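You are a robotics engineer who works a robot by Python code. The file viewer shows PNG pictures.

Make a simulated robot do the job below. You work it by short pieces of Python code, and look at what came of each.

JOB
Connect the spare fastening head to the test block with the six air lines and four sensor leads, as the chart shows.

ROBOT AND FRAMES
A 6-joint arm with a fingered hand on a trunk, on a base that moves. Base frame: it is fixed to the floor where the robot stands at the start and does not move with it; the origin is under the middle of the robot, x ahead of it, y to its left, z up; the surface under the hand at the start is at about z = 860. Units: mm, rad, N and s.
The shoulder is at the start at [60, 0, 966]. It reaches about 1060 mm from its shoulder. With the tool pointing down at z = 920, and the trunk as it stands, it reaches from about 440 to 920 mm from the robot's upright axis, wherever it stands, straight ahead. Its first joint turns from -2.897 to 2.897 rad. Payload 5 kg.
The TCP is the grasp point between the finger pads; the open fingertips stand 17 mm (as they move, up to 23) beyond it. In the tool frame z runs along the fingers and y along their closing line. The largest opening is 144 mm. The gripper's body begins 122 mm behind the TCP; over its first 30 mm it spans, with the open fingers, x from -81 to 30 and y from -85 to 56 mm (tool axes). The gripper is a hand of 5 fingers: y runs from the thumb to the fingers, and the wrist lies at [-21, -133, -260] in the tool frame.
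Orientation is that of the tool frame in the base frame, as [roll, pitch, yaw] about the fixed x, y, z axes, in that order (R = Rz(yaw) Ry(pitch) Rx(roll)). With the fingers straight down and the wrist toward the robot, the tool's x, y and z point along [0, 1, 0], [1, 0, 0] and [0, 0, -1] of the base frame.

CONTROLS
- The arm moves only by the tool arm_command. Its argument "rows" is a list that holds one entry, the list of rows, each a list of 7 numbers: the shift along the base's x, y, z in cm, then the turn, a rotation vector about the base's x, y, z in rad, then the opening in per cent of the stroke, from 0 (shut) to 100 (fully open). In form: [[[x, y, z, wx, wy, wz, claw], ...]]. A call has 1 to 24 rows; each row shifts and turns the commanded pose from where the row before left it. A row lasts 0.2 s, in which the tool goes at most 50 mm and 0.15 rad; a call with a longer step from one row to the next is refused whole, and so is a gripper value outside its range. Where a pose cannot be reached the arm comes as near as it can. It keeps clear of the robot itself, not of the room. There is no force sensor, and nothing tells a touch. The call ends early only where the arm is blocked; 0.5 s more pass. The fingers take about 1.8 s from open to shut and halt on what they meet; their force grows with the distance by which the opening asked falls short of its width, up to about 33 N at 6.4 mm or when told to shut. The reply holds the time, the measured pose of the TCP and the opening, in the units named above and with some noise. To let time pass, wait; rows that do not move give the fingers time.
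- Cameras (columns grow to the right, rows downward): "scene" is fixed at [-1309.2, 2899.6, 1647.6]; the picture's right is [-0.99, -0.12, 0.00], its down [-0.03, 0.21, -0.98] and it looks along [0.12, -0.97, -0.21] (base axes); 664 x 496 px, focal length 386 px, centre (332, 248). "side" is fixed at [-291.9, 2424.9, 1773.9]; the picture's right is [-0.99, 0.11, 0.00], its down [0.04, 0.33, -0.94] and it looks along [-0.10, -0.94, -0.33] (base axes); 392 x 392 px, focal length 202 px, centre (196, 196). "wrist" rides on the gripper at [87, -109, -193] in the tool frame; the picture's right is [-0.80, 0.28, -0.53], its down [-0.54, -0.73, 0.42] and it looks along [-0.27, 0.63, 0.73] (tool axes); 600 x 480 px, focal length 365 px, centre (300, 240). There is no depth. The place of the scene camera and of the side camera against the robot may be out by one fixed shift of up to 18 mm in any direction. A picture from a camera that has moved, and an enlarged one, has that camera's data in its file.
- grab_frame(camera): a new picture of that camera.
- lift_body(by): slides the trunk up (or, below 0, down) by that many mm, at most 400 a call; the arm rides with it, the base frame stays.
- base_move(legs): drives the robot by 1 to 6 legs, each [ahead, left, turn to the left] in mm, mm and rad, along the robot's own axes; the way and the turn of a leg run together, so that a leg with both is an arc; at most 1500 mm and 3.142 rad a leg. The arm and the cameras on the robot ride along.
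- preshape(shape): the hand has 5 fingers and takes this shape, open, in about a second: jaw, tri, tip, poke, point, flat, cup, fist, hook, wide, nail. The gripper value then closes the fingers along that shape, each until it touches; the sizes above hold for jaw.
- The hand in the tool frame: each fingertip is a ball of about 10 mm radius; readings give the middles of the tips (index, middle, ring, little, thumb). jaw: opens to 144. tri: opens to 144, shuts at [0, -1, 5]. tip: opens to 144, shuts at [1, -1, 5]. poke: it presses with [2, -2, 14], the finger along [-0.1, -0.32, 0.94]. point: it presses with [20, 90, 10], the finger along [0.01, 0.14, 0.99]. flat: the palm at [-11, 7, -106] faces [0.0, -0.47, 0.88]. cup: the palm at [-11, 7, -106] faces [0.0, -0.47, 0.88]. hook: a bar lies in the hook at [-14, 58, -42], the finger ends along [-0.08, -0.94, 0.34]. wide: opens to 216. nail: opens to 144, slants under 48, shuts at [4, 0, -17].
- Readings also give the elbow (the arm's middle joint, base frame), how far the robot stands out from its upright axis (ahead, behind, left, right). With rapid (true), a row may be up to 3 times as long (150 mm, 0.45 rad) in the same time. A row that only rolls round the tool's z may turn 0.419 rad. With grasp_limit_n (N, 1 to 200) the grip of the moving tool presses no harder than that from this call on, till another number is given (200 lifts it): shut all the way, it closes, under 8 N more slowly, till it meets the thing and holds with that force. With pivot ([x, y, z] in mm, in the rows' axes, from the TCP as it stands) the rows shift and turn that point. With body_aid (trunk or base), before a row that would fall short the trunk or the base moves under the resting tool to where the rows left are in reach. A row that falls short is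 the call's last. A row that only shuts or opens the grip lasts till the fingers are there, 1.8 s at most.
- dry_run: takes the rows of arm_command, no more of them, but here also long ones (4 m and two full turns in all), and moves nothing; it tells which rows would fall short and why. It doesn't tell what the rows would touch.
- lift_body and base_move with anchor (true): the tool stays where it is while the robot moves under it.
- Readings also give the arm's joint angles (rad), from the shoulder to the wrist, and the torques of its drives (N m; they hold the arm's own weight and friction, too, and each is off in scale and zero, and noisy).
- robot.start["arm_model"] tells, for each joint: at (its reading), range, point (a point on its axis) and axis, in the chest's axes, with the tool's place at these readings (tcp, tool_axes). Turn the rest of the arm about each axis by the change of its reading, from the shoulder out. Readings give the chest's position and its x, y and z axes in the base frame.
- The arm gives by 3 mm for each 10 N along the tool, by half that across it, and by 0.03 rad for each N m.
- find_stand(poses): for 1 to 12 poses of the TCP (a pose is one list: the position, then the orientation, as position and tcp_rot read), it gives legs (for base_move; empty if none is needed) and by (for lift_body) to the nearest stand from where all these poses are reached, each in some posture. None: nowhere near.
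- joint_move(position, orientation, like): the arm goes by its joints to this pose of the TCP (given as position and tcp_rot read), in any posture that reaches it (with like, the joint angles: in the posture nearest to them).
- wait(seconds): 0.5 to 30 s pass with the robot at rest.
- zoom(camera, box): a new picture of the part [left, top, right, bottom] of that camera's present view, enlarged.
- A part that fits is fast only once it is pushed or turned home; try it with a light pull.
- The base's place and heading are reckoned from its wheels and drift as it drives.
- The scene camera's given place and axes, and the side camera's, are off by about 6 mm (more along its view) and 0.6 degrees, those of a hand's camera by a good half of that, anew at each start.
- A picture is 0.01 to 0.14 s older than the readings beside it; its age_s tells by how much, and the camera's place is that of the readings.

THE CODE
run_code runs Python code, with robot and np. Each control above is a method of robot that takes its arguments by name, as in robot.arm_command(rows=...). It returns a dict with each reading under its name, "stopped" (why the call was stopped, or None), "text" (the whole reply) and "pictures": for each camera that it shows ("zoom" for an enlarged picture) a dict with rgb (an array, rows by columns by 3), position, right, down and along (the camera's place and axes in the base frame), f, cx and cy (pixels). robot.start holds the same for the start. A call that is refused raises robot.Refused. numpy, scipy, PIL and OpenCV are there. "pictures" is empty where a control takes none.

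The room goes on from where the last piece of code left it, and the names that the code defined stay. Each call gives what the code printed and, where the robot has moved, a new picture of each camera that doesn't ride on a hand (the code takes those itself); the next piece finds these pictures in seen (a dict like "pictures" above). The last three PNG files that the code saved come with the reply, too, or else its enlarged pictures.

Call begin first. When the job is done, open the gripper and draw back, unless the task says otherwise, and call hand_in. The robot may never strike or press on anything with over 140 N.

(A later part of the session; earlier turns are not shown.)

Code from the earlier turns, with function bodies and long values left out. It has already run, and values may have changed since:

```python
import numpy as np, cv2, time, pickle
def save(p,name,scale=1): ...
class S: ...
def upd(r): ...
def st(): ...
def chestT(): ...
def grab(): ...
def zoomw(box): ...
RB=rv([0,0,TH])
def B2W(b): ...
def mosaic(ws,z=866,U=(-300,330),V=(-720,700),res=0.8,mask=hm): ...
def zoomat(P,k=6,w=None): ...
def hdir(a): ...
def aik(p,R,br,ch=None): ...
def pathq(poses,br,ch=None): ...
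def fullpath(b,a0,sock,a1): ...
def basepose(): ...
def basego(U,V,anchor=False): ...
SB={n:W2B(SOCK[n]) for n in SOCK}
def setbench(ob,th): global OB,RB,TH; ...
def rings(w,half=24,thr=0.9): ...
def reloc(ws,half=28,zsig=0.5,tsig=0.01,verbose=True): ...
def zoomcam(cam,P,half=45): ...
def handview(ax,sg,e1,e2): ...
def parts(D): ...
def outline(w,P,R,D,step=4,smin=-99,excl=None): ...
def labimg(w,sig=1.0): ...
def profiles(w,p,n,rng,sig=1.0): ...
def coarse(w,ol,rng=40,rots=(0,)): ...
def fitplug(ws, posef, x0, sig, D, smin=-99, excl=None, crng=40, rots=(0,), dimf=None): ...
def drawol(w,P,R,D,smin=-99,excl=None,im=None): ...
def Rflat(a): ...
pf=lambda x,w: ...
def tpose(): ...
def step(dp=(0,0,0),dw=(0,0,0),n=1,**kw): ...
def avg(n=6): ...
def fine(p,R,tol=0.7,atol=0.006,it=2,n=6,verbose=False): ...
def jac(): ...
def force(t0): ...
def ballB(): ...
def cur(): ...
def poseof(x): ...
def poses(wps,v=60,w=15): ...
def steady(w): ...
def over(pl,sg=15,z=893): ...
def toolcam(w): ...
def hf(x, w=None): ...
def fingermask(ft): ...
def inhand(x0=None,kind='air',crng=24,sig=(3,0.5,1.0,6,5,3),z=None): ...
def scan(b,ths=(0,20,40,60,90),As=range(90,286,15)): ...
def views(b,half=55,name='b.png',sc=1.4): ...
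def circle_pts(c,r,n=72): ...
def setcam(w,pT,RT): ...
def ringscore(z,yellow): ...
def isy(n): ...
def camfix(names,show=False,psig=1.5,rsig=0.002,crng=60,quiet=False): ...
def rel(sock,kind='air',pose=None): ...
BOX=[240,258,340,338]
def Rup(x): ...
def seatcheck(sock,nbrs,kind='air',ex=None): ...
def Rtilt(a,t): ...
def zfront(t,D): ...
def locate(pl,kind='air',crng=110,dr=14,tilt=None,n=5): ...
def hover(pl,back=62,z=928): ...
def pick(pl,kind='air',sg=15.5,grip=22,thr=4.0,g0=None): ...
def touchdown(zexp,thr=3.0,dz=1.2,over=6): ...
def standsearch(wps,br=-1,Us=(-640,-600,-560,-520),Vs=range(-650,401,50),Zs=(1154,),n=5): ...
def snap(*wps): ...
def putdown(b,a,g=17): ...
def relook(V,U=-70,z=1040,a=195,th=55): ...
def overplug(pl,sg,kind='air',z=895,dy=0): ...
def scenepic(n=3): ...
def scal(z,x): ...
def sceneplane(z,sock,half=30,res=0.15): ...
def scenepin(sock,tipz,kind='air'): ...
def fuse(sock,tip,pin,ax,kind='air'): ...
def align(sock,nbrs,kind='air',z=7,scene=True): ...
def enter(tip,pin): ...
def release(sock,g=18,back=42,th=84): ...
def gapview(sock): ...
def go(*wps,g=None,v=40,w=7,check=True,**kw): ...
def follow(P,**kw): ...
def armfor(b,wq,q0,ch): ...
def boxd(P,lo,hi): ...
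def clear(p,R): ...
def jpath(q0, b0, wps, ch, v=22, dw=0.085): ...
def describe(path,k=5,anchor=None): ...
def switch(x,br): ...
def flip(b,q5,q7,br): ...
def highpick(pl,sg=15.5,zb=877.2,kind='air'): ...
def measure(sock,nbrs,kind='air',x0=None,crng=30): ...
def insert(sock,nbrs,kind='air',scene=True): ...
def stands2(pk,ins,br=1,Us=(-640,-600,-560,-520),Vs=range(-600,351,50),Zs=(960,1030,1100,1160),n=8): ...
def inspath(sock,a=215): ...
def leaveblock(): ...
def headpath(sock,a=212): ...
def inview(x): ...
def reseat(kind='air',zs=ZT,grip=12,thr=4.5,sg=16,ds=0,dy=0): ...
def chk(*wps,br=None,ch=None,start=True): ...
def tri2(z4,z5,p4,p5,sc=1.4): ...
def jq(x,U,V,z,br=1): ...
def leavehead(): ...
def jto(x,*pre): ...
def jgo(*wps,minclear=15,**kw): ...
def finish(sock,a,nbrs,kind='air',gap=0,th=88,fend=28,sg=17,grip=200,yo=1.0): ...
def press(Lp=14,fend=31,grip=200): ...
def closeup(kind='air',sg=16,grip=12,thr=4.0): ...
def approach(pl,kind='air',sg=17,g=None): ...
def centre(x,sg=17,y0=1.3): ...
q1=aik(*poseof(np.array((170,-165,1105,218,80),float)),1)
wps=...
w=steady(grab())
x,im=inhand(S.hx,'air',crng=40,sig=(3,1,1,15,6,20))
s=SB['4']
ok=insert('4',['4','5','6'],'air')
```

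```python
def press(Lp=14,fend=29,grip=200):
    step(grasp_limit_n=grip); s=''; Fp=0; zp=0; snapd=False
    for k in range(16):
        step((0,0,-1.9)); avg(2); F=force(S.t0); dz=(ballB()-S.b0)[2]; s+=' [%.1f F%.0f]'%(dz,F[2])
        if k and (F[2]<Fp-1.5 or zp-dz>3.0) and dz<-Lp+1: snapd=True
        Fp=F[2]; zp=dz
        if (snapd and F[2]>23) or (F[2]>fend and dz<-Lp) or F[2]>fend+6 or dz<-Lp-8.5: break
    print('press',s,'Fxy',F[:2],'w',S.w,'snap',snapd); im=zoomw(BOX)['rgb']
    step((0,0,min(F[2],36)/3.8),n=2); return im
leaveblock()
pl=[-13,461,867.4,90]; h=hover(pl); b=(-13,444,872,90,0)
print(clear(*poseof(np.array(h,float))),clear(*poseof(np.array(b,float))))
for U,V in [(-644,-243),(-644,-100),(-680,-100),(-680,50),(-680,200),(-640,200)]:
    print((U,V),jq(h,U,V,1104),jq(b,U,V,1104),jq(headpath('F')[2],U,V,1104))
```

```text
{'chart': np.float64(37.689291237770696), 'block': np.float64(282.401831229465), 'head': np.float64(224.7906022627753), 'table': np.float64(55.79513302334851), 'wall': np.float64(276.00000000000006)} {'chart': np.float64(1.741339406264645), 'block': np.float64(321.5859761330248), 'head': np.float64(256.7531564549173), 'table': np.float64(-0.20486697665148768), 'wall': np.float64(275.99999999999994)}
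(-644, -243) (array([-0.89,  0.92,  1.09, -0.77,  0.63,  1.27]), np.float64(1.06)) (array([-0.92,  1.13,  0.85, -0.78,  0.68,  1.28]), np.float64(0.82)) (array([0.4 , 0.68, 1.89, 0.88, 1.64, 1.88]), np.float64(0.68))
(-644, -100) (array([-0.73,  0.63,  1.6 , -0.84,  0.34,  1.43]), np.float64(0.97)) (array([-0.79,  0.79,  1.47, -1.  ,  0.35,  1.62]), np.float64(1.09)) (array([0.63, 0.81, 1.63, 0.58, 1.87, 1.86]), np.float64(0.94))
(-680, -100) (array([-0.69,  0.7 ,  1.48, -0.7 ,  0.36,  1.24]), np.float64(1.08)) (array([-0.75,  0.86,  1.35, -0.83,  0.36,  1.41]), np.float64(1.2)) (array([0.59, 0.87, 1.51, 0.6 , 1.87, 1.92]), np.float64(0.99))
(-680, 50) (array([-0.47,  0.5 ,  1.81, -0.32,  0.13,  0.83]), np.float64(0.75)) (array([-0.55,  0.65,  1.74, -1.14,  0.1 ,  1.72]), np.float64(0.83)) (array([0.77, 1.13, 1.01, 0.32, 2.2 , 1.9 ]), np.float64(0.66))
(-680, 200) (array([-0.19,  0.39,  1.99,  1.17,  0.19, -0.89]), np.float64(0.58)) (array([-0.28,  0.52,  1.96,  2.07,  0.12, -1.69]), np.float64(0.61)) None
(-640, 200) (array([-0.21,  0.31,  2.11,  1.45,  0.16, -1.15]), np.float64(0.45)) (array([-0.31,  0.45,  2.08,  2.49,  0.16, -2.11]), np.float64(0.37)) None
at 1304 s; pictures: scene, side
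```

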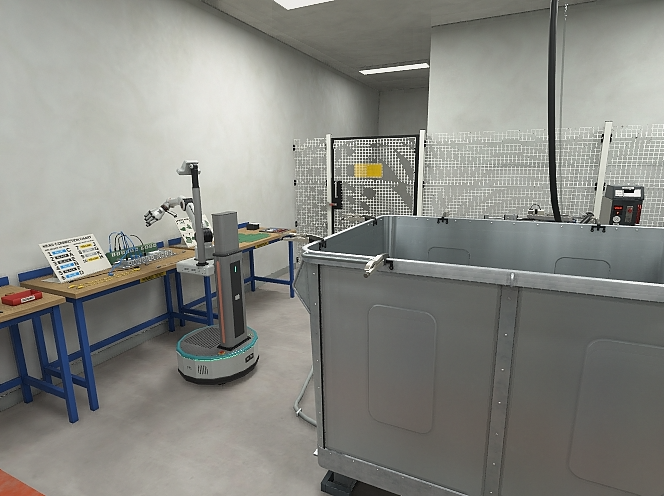

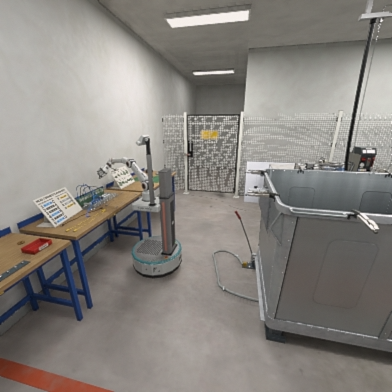

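```python
jto((-90,330,1080,100,0),(0,-260,1270,0.5,1.0,1.2),(-90,-100,1290,0.3,0.7,0.6),(-110,200,1230,-0.2,0.6,0.7))
avg(2); w1=steady(grab()); go((-50,300,960,100,0)); avg(2); w=steady(grab()); save(np.hstack([w1['rgb'],w['rgb']]),'a.png',1.3); save(mosaic([w1,w],z=864,V=(150,600),U=(-250,100),res=0.5),'b.png'); print(S.q)
```

```text
[-0.789  0.586  0.     1.576 -0.489  0.33   0.979]
at 1319 s; pictures: scene, side, a.png, b.png
```

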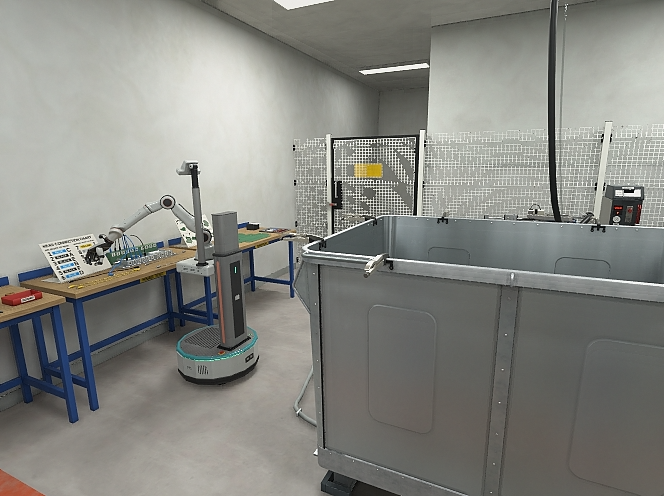

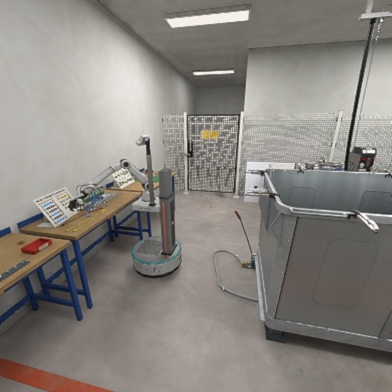

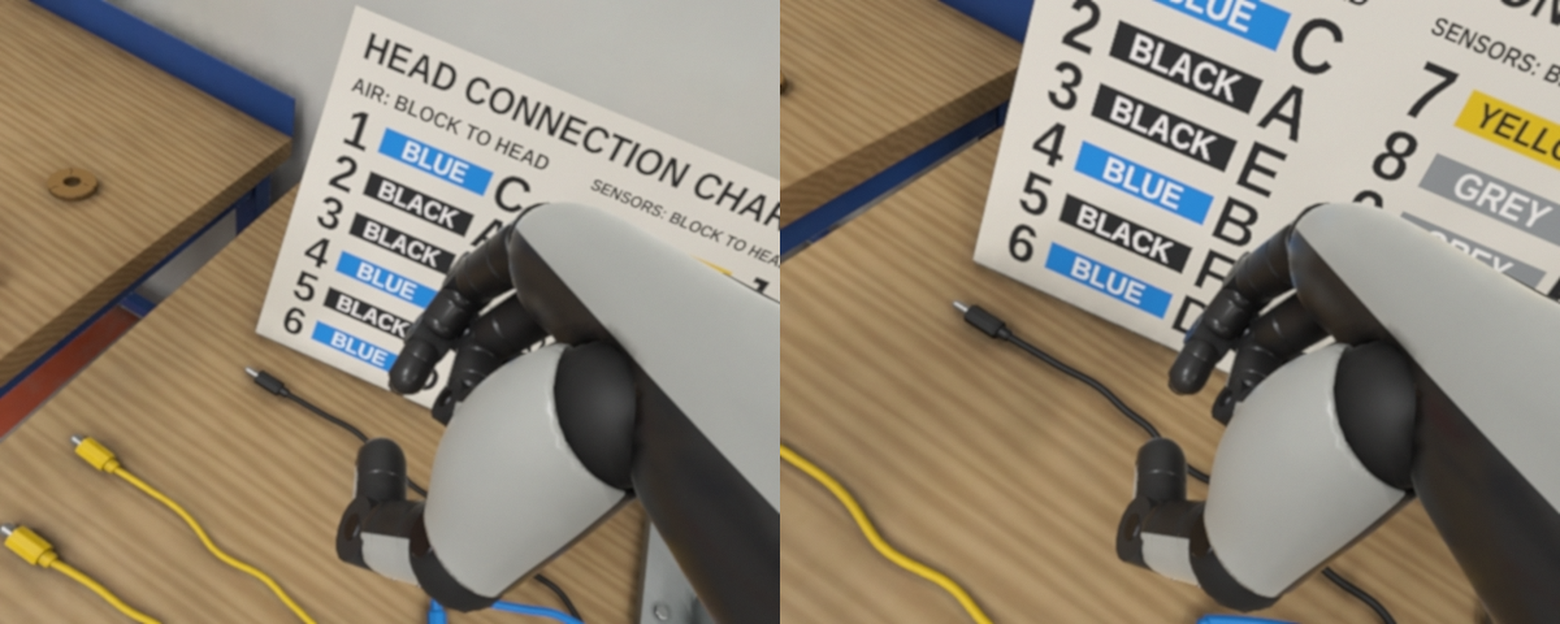

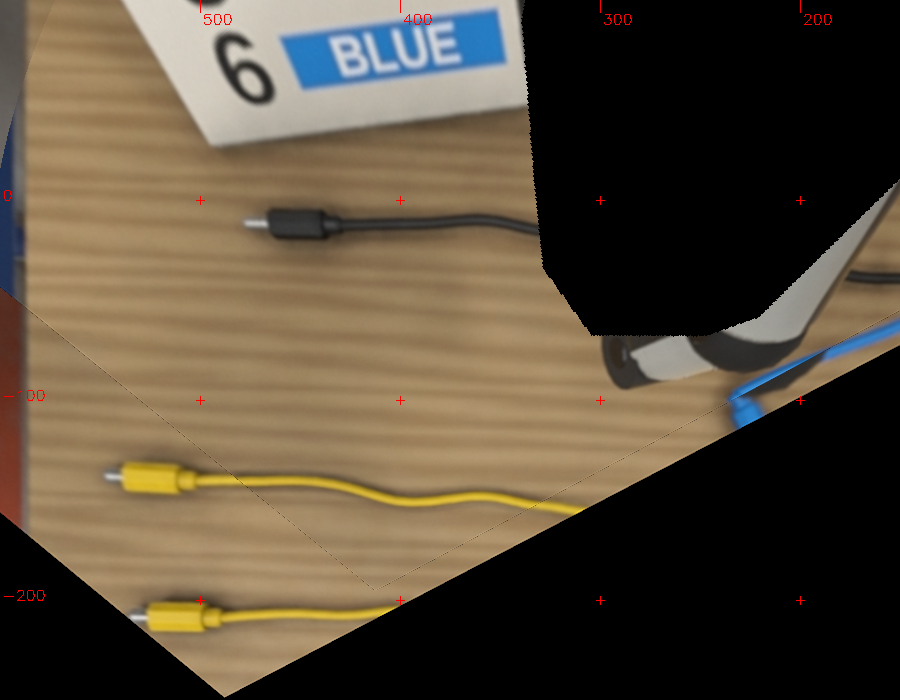

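```python
b=(-15,345,873,95,0); print(clear(*poseof(np.array(b,float))))
S.g=13; go((-17,345,930,95,0),(-17,345,886,95,0),v=15); print(fine(*poseof(np.array((-17,345,886,95,0.))),n=4,it=1,tol=1.0)[0])
im0=steady(grab())['rgb']; touchdown(872.5,thr=3,dz=1.4); step((0,0,1.6)); im1=zoomw(BOX)['rgb']
step(RB@np.array([-68,0,0.]),n=8); step(); step(RB@np.array([6,0,0.])); step((0,0,50),n=3)
go((-75,400,935,95,0)); avg(2); w=steady(grab()); save(np.hstack([im0,im1,w['rgb']]),'a.png'); save(mosaic([w],z=864,V=(300,600),U=(-250,100),res=0.5),'b.png')
```

```text
{'chart': np.float64(13.711916496789868), 'block': np.float64(233.43603838992436), 'head': np.float64(162.84875996641313), 'table': np.float64(0.7951330233485123), 'wall': np.float64(277.29368857693225)}
[ 0.677  0.619 -1.297]
touch  [874.7 875.0 F0.5] [873.3 872.9 F2.1] [871.9 872.6 F5.0]
at 1336 s; pictures: scene, side, a.png, b.png
```

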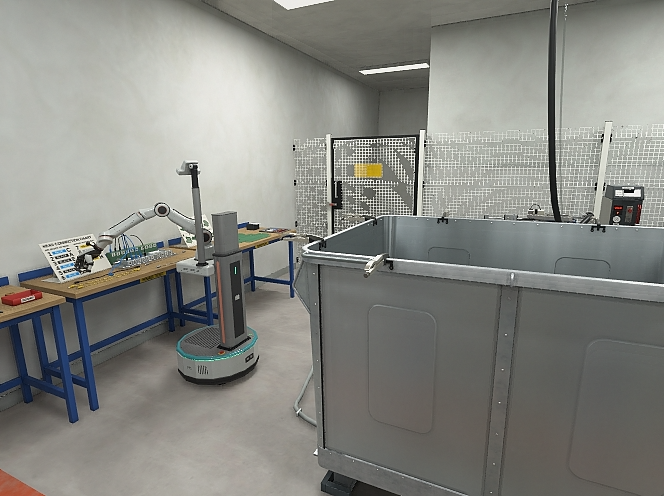

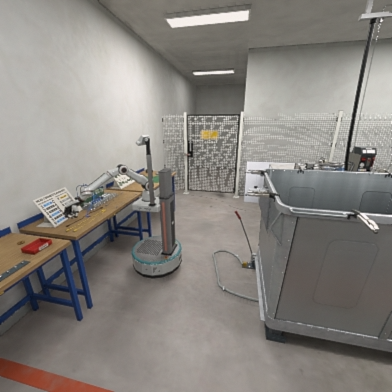

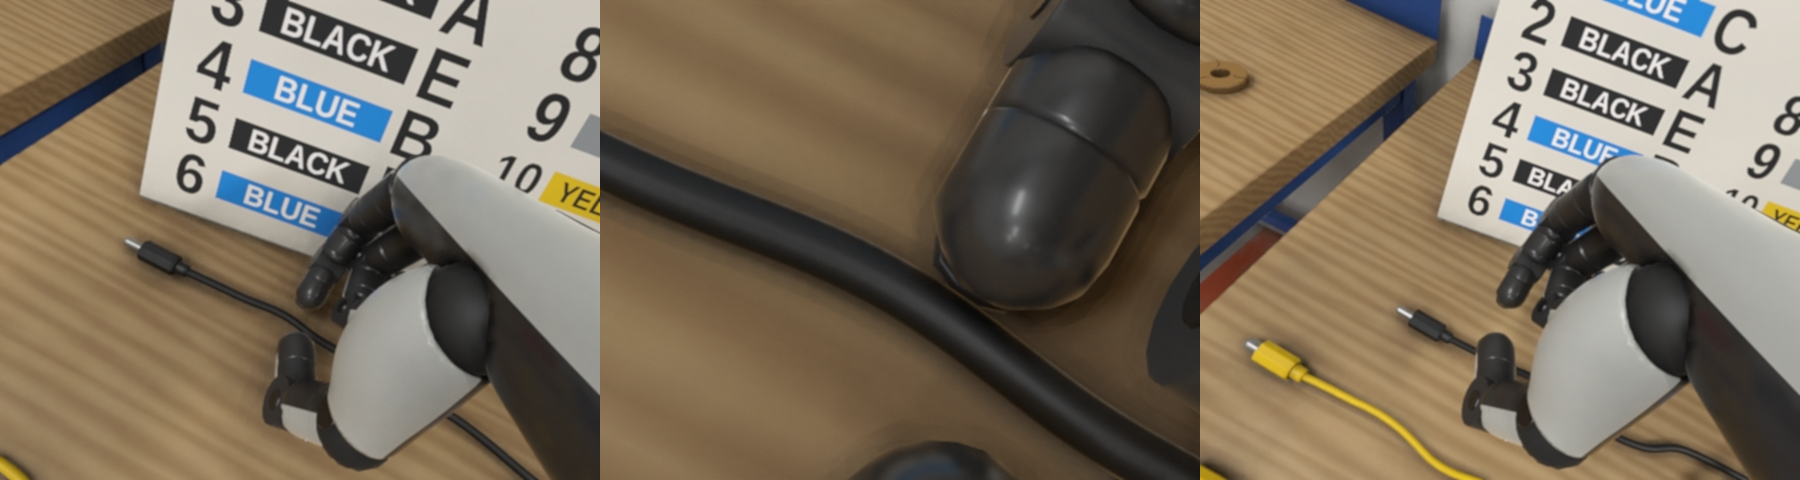

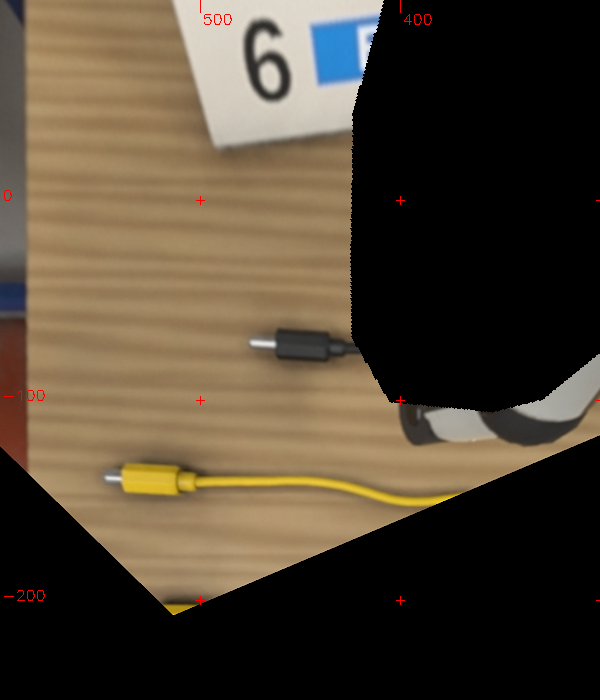

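```python
pl=[-73,461,867.4,87]; go(hover(pl)); pl,im0,w=locate(pl,'air'); ZY=[steady(zoomat(B2W((-139,525,869)),6,w))]
x,im=approach(pl); centre(x,16.5); im2=closeup(sg=17); save(np.hstack([im0,im2]),'a.png'); save(ZY[0]['rgb'],'b.png'); print(S.q)
```

```text
plug [-73.561 460.92  867.4    86.446  -0.   ] med 0.68 [np.float64(0.9)]
over [-0.881 -1.555  0.153]
inhand [ 15.619  -0.656 -17.846   1.929  -0.779  -3.962] med 0.21 [np.float64(0.66)] ymid 0.6 w 21.6 tip px [ 89.944 329.965]
touch  [874.0 874.5 F-1.1] [872.6 872.3 F-0.2] [871.2 871.5 F4.0]
grip 10.2 8.9
inhand [17.119  4.15  -2.044  3.596  0.134 -4.02 ] med 0.44 [np.float64(0.74)] ymid 2.2 w 8.0 tip px [ 78.553 301.367]
[-1.018  0.956  0.     1.091 -0.934  0.709  1.522]
at 1355 s; pictures: scene, side, a.png, b.png
```

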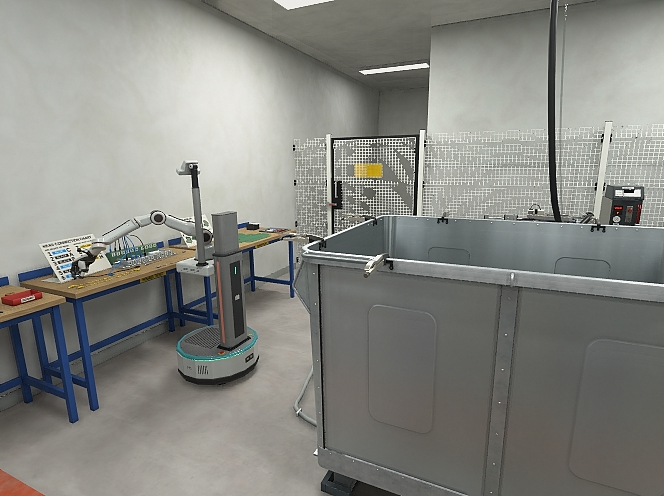

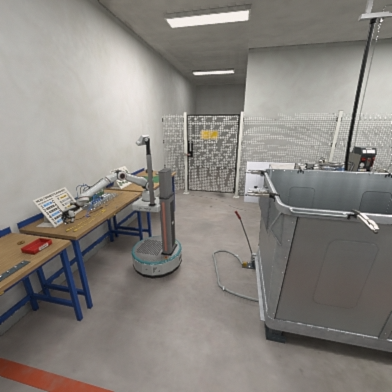

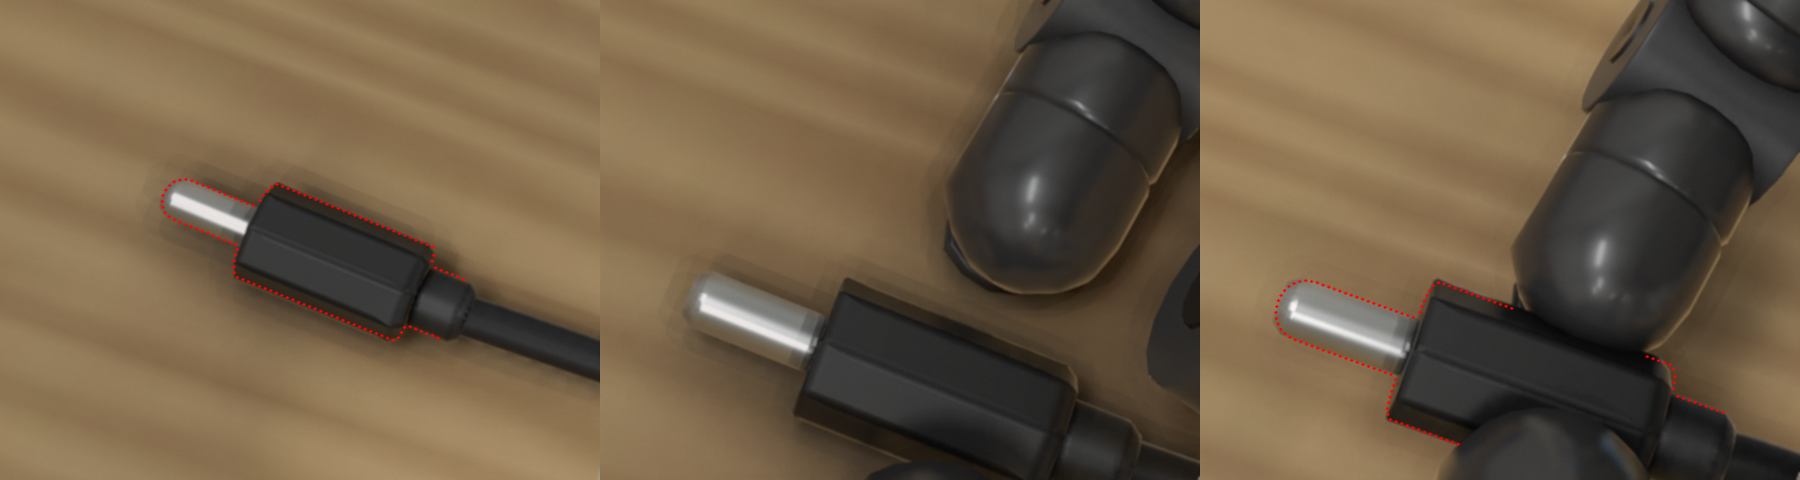

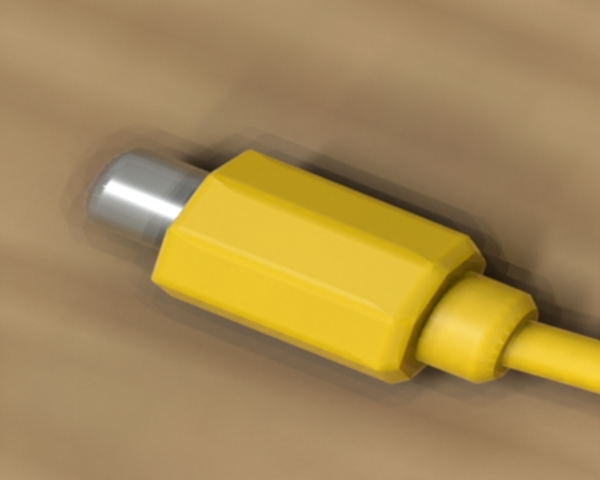

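```python
go((-65,450,940,88,0),v=20)
basego(-690,-40,anchor=True); print(cur(),S.q)
wps=[(-45,560,960,-0.7,0.45,1.3),(-40,660,1020,-0.6,0.6,1.3),(-60,600,1230,-0.3,0.5,1.2),(-110,480,1400,0.3,0.5,0.6)]
describe(jpath(S.q,ballB(),wps,chestT()),3)
z4,z5=views((-60,330,930),60)
```

```text
base (array([-691.344,  -32.004]), np.float64(-0.01319453470951959))
[-67.312 453.663 938.569  87.808  -0.054] [-0.75   0.581  0.     1.651 -0.927  0.358  1.531]
[-64. 471. 942.] pin [0.03 1.   0.01] y [ 1.   -0.03  0.01] q [-0.76  0.61  1.59 -0.89  0.37  1.49] table 70 
[-52. 525. 953.] pin [0.01 1.   0.05] y [ 1.   -0.01  0.01] q [-0.8   0.7   1.42 -0.78  0.42  1.38] chart 72 
[-44. 577. 970.] pin [0.01 0.99 0.1 ] y [ 1.   -0.01  0.01] q [-0.83  0.79  1.24 -0.68  0.48  1.3 ] chart 77 
[ -42.  627. 1000.] pin [0.04 0.98 0.18] y [ 1.   -0.04 -0.01] q [-0.87  0.86  1.07 -0.63  0.55  1.3 ] chart 101 
[ -42.  654. 1041.] pin [0.07 0.96 0.27] y [ 1.   -0.07 -0.02] q [-0.89  0.87  0.97 -0.57  0.59  1.29] chart 128 
[ -48.  636. 1104.] pin [0.08 0.94 0.34] y [ 1.   -0.07 -0.04] q [-0.86  0.74  1.07 -0.48  0.56  1.26] chart 156 
[ -54.  618. 1167.] pin [0.09 0.91 0.41] y [ 1.   -0.08 -0.04] q [-0.84  0.62  1.15 -0.39  0.53  1.23] chart 188 
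[ -60.  600. 1230.] pin [0.09 0.87 0.49] y [ 1.   -0.08 -0.03] q [-0.82  0.51  1.21 -0.3   0.5   1.2 ] chart 222 
[ -75.  564. 1281.] pin [0.06 0.85 0.53] y [ 1.   -0.05 -0.03] q [-0.78  0.38  1.3  -0.12  0.5   1.02] chart 259 
[ -90.  528. 1332.] pin [0.03 0.82 0.57] y [ 1.   -0.02 -0.01] q [-0.73  0.25  1.38  0.06  0.5   0.84] chart 300 
[-105.  492. 1383.] pin [-0.02  0.78  0.62] y [ 1.   -0.    0.03] q [-0.68  0.14  1.44  0.24  0.5   0.66] chart 344 
[-110.  480. 1400.] pin [-0.03  0.77  0.64] y [1.   0.   0.05] q [-0.66  0.1   1.46  0.3   0.5   0.6 ] chart 359
at 1361 s; pictures: scene, side, b.png
```

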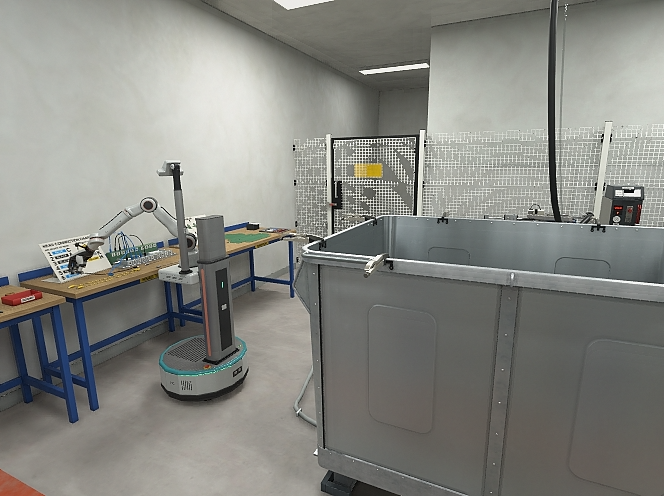

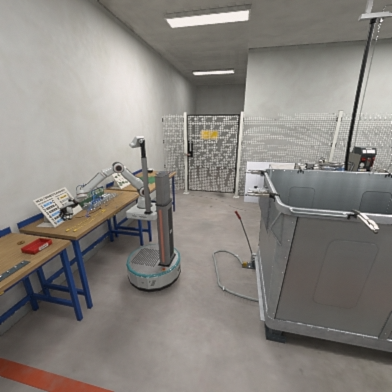

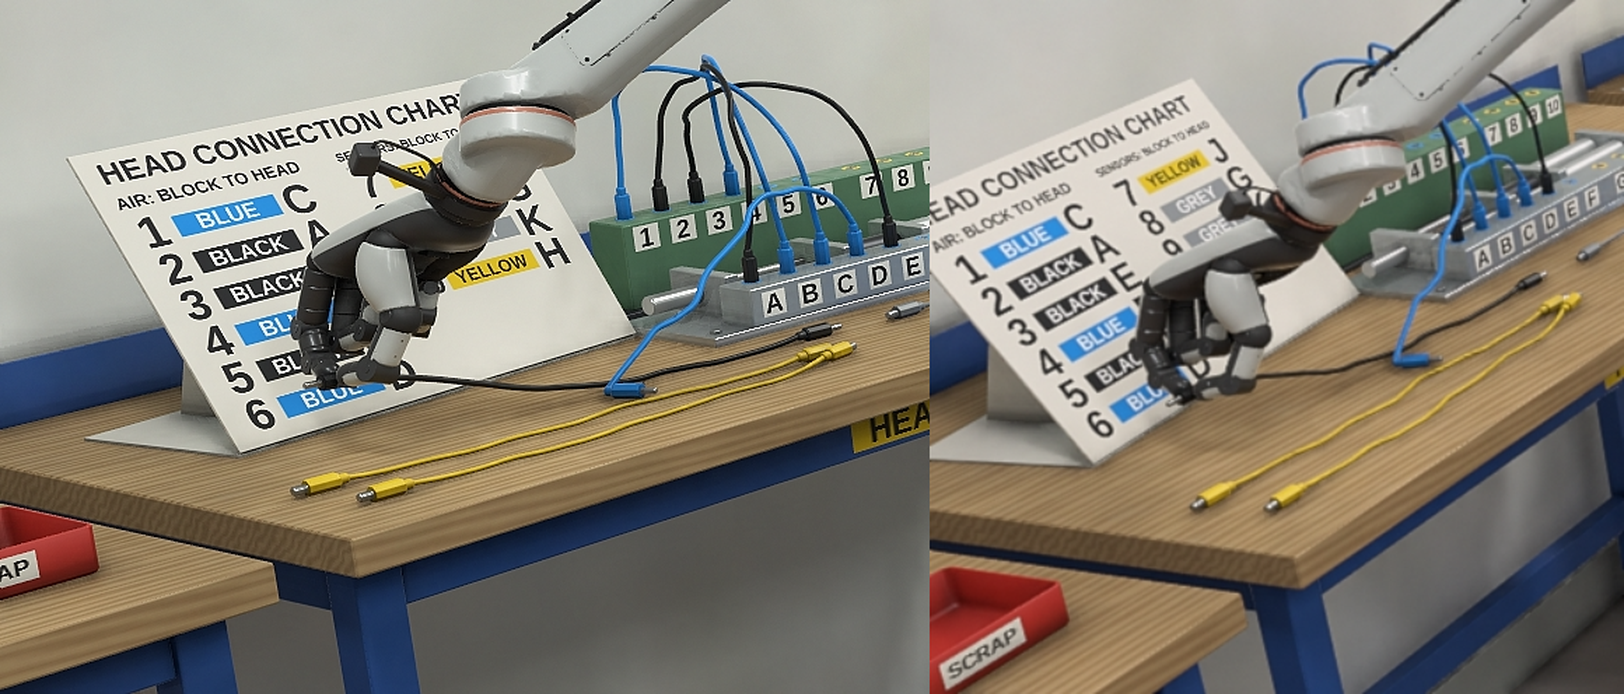

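```python
jgo((-35,560,950,-0.7,0.45,1.3),(-25,690,985,-0.65,0.6,1.3))
z4,z5=views((-60,400,930),65)
```

```text
at 1364 s; pictures: scene, side, b.png
```

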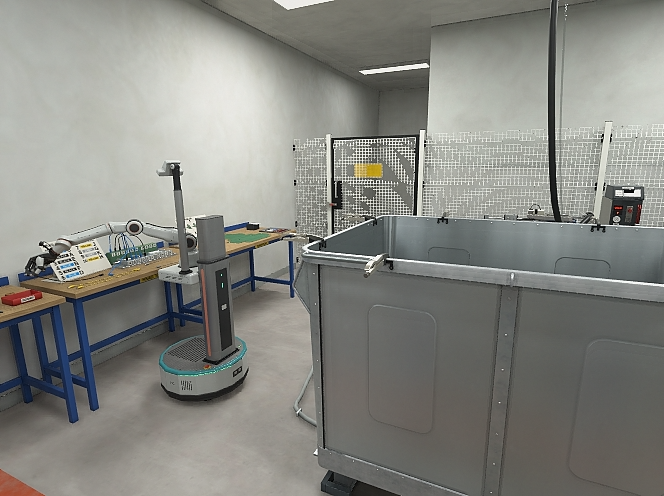

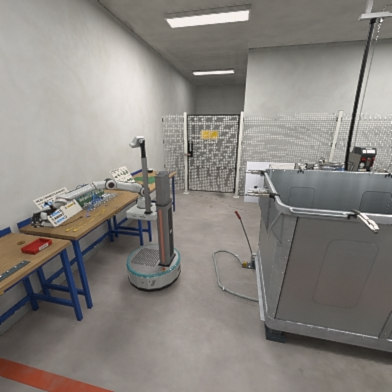

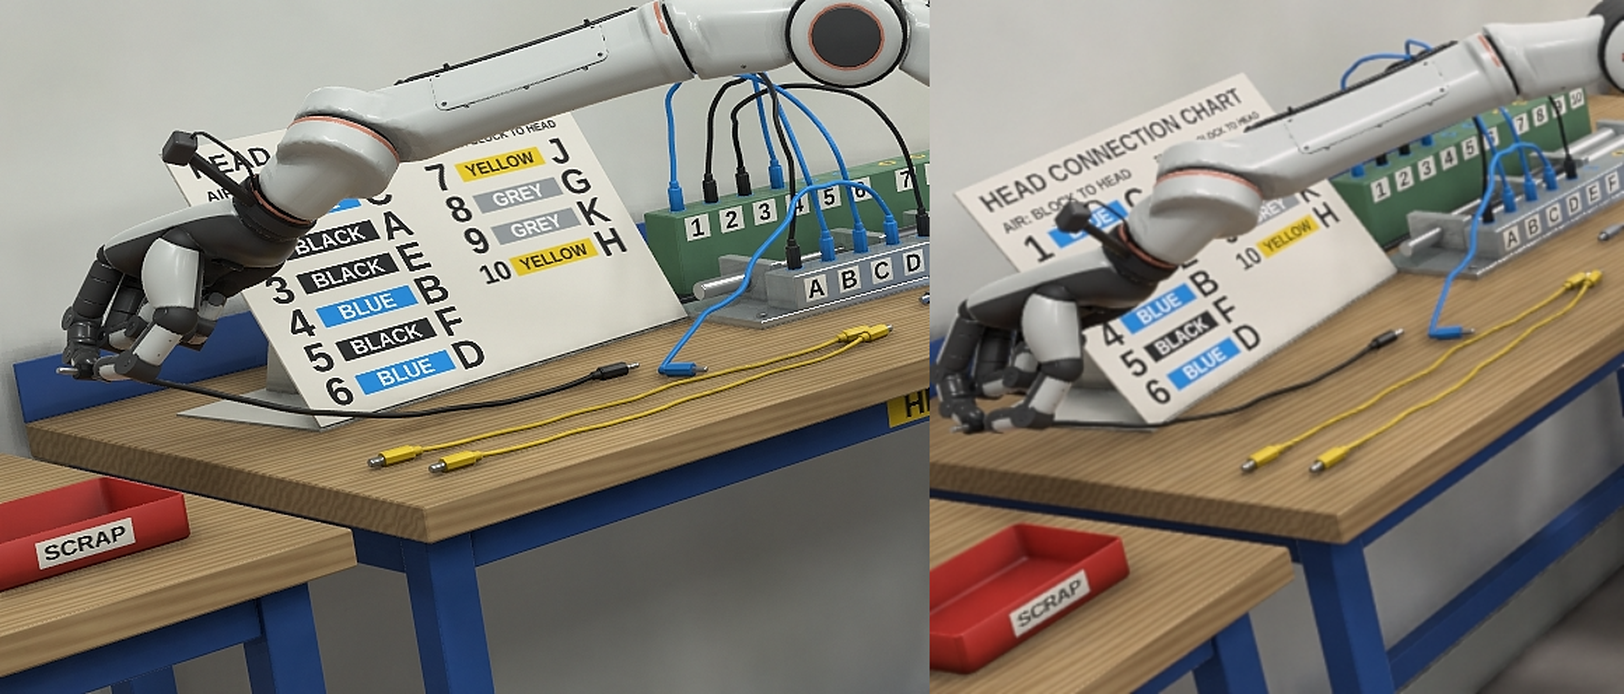

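```python
jgo((-45,610,1220,-0.3,0.5,1.2),(-80,440,1400,0.3,0.5,0.6)); upd(robot.wait(seconds=1))
jgo((-215,340,1405,0.7,0.6,0.2)); basego(-705,-230); upd(robot.wait(seconds=1))
jgo((-248,150,1385,0.8,0.62,0.12)); upd(robot.wait(seconds=2.5))
x,im=inhand(S.hx,'air',crng=40,sig=(3,1,1,15,6,20))
z4,z5=views((-150,100,930),50)
```

```text
base (array([-708.824, -237.957]), np.float64(-0.016194534709519592))
inhand [ 18.321   4.127  -2.898   4.054  -4.846 -12.223] med 0.53 [np.float64(0.84)] ymid 1.6 w 4.8 tip px [ 71.297 291.101]
at 1381 s; pictures: scene, side, b.png
```

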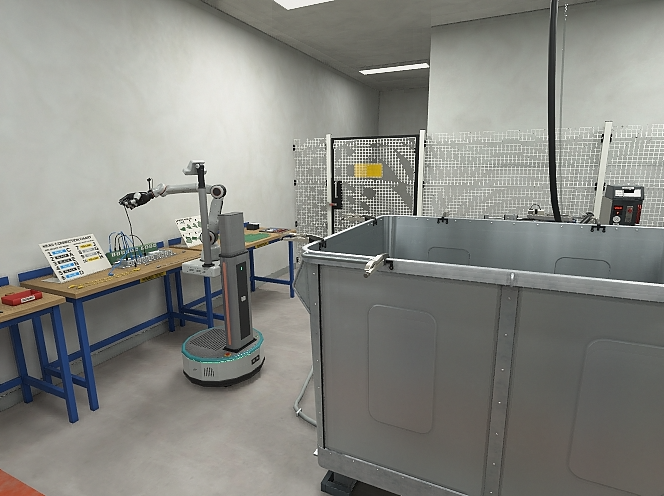

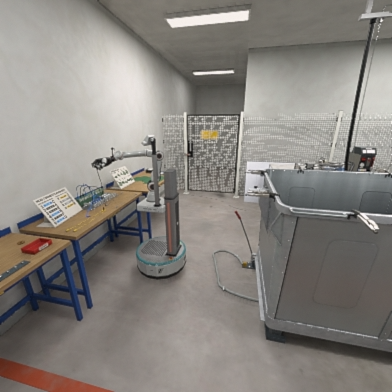

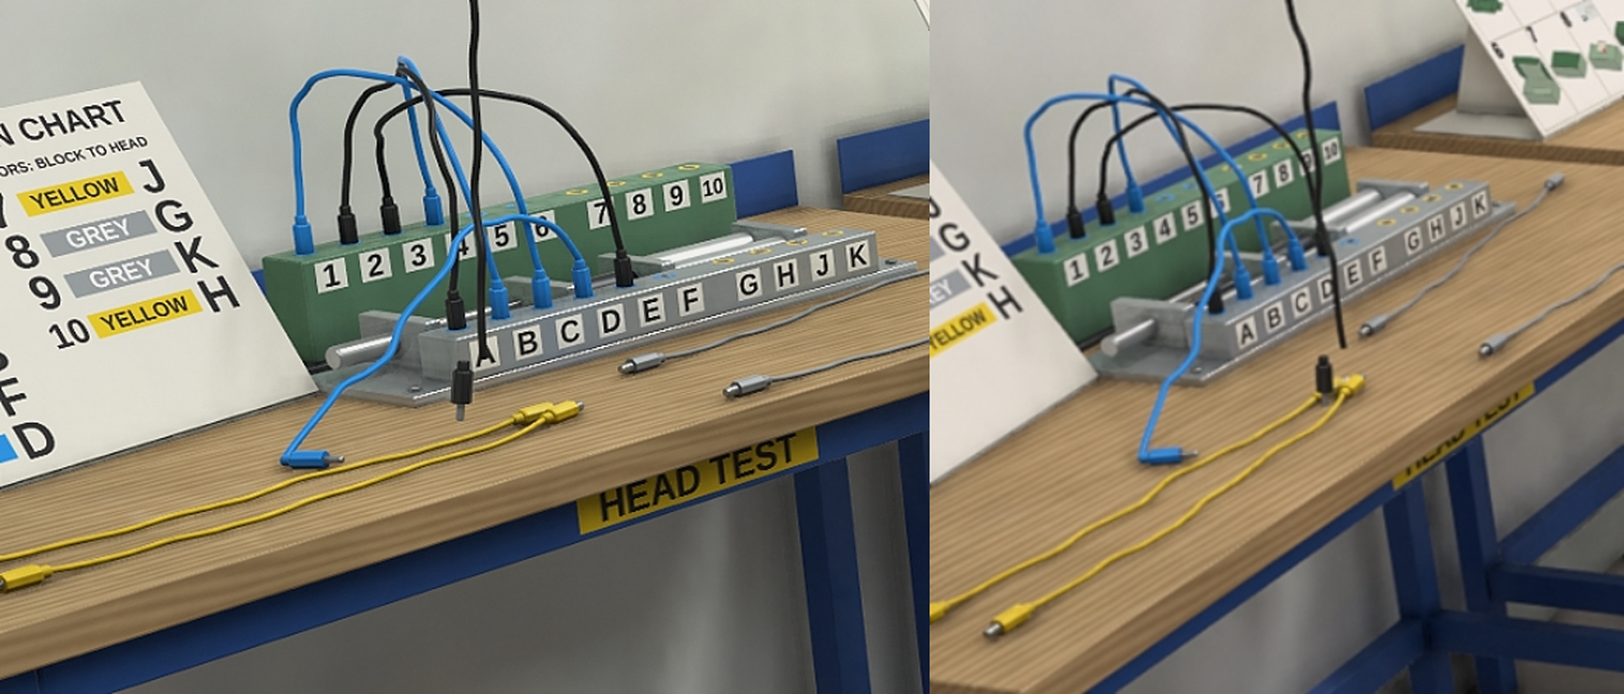

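```python
ims=[]
for k in range(3):
    upd(robot.wait(seconds=1.3)); z=zoomcam('scene',B2W((-225,130,930)),20); ims.append(z['rgb'])
save(np.hstack(ims),'a.png',0.9)
```

```text
at 1389 s; pictures: scene, side, a.png
```

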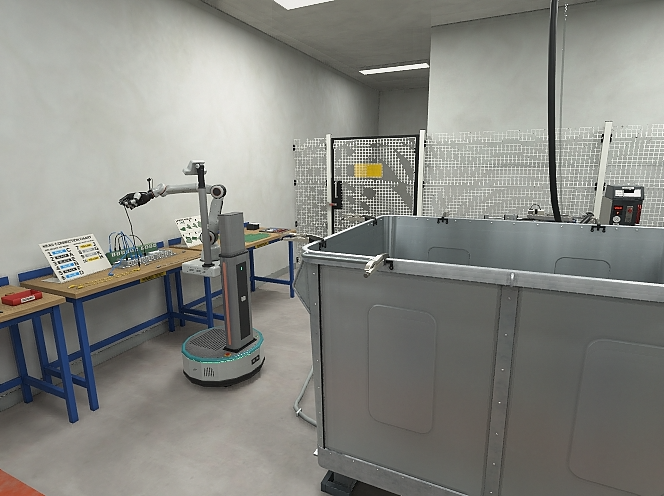

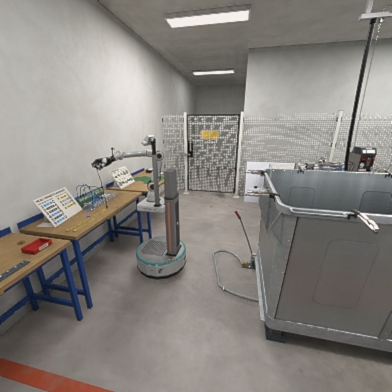

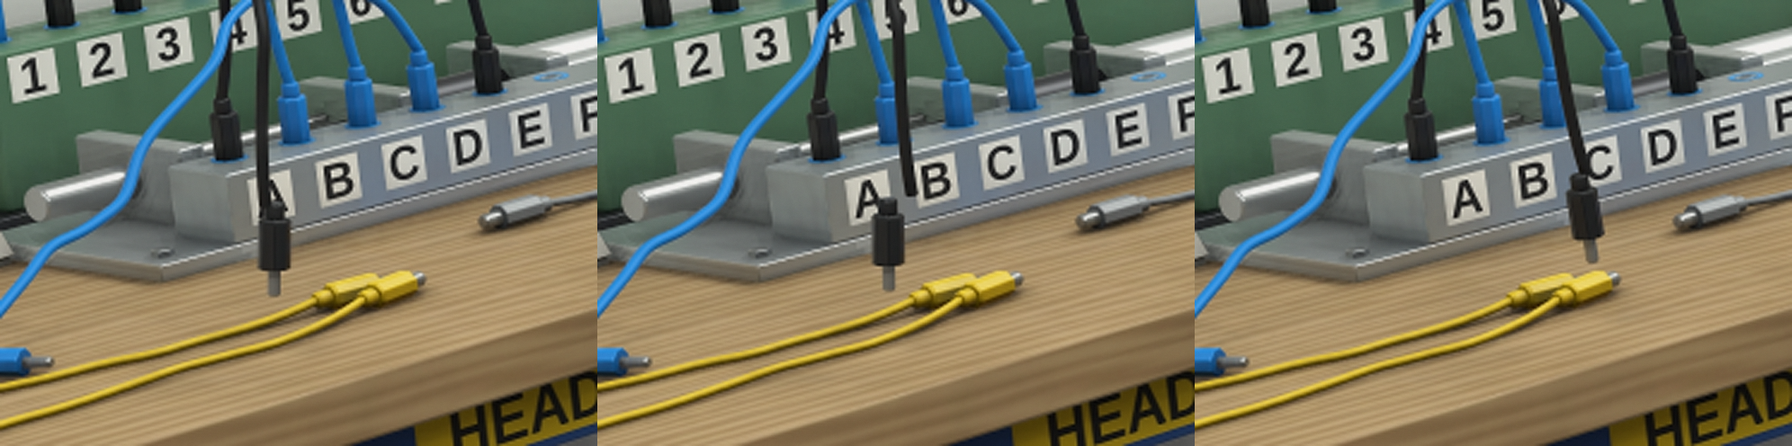

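```python
upd(robot.wait(seconds=25)); ims=[]
for k in range(3):
    upd(robot.wait(seconds=0.5)); z=zoomcam('scene',B2W((-225,130,930)),20); ims.append(z['rgb'])
save(np.hstack(ims),'a.png',0.9); z4,z5=views((-150,100,930),50)
```

```text
at 1418 s; pictures: scene, side, a.png, b.png
```

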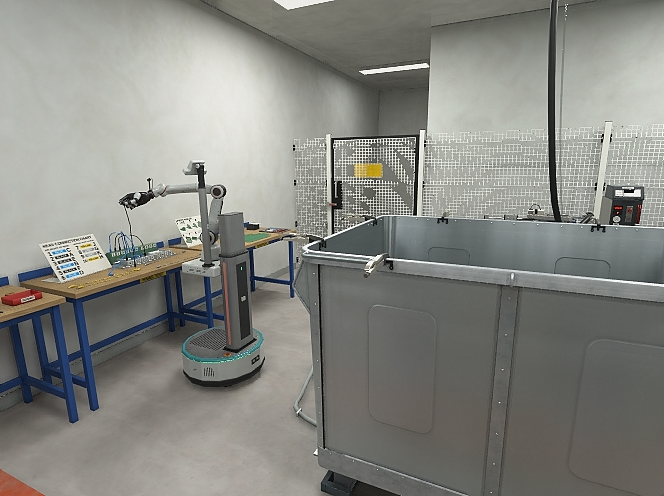

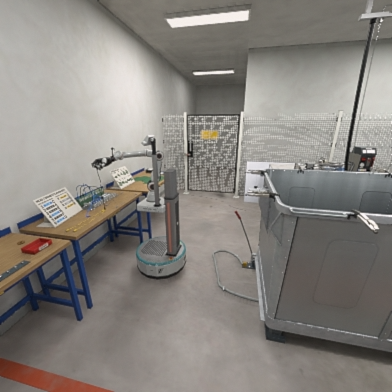

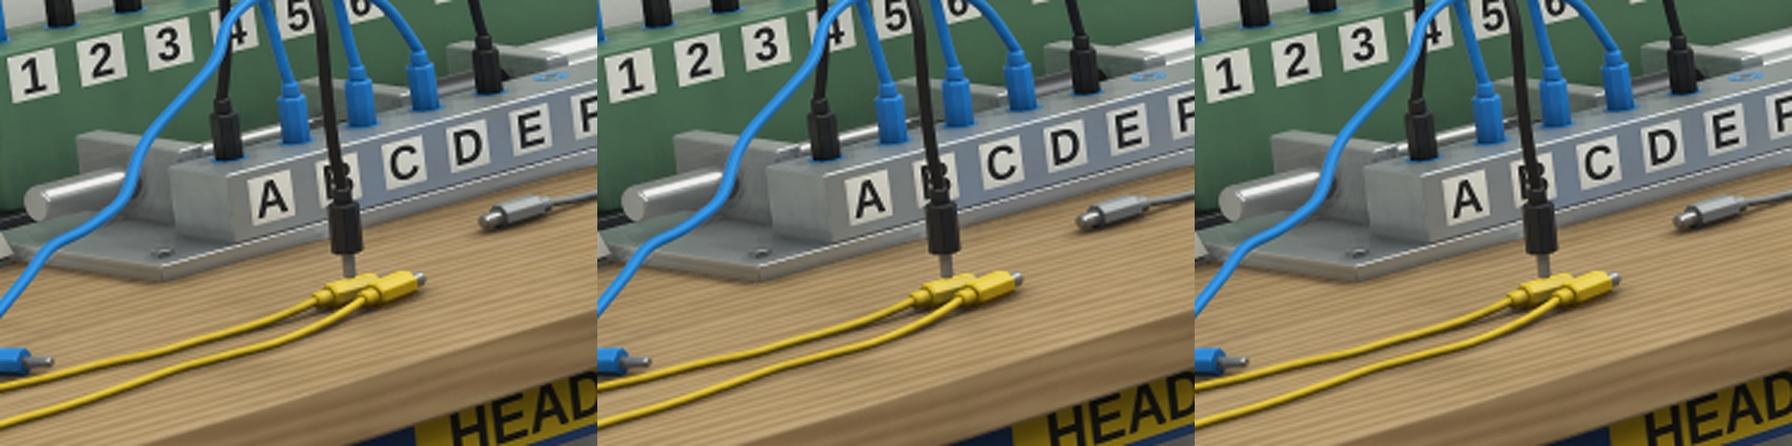

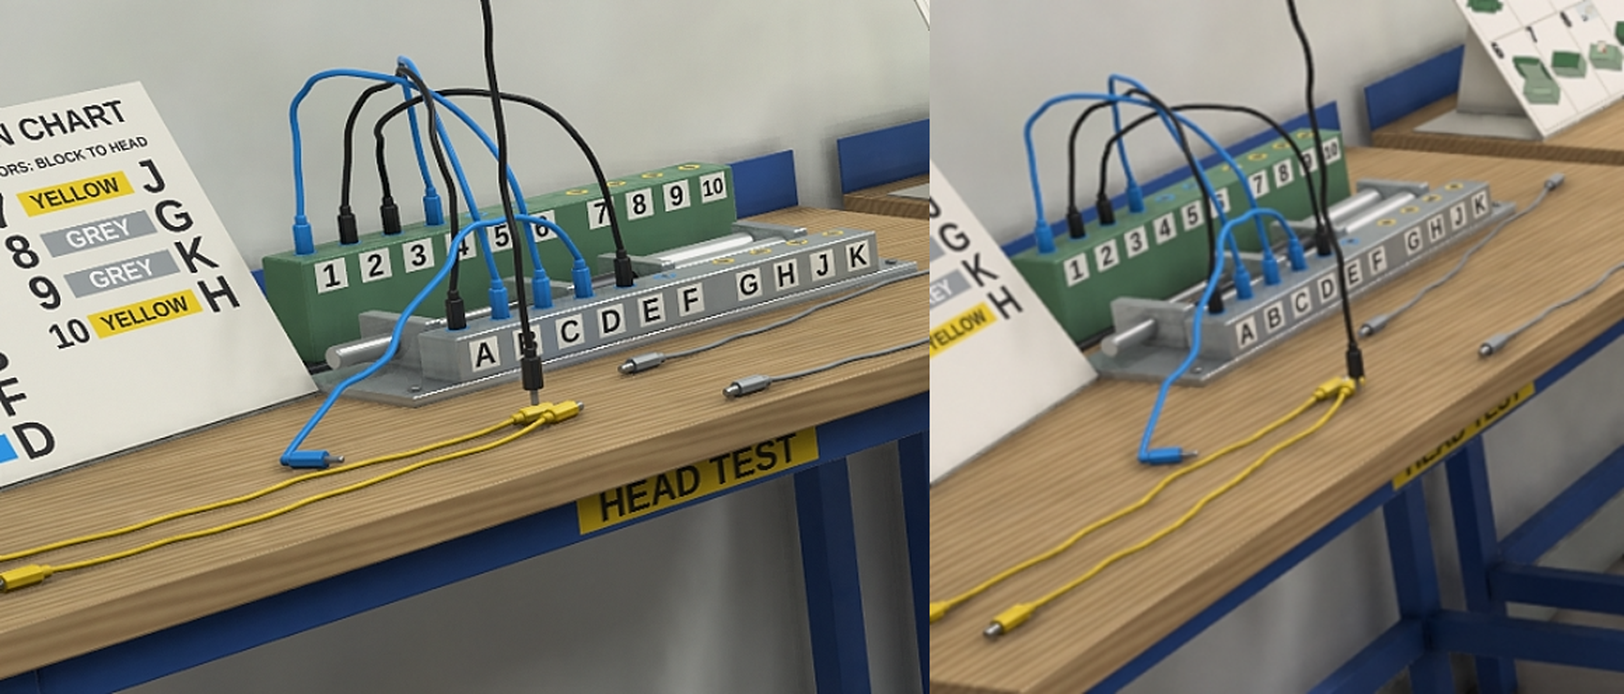

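```python
print('A',tri2(z4,z5,(457,330),(1215,314)),'tip',tri2(z4,z5,(535,405),(1357,392)))
step(RB@np.array([12,-12,0.]),n=6); upd(robot.wait(seconds=2))
jgo((-236,140,1350,0.8,0.62,0.1)); step(); jgo((-222,115,1288,0.8,0.6,0.12)); step(); step()
jgo((-180,50,1225,0.8,0.6,0.45),(-105,-25,1205,0.7,0.7,0.95),(-60,-110,1135,0.7,1.0,1.5)); step()
z4,z5=views((-120,0,980),55,'a.png')
q1=aik(*poseof(np.array((-15,-210,995,212,85),float)),1)
jgo((-35,-180,1040,0.75,1.35,2.0),(-15,-210,995,*q1[4:])); avg(3)
w=steady(grab()); reloc([w])
z4,z5=views((-120,-20,930),45)
```

```text
A [ -7.028  -1.178 911.671] tip [-241.909  112.229  899.055]
reloc ['F', 'G', 'H'] shift [-0.481  2.122 -0.804] dth 0.0006 rms px 0.25
at 1437 s; pictures: scene, side, a.png, b.png
```

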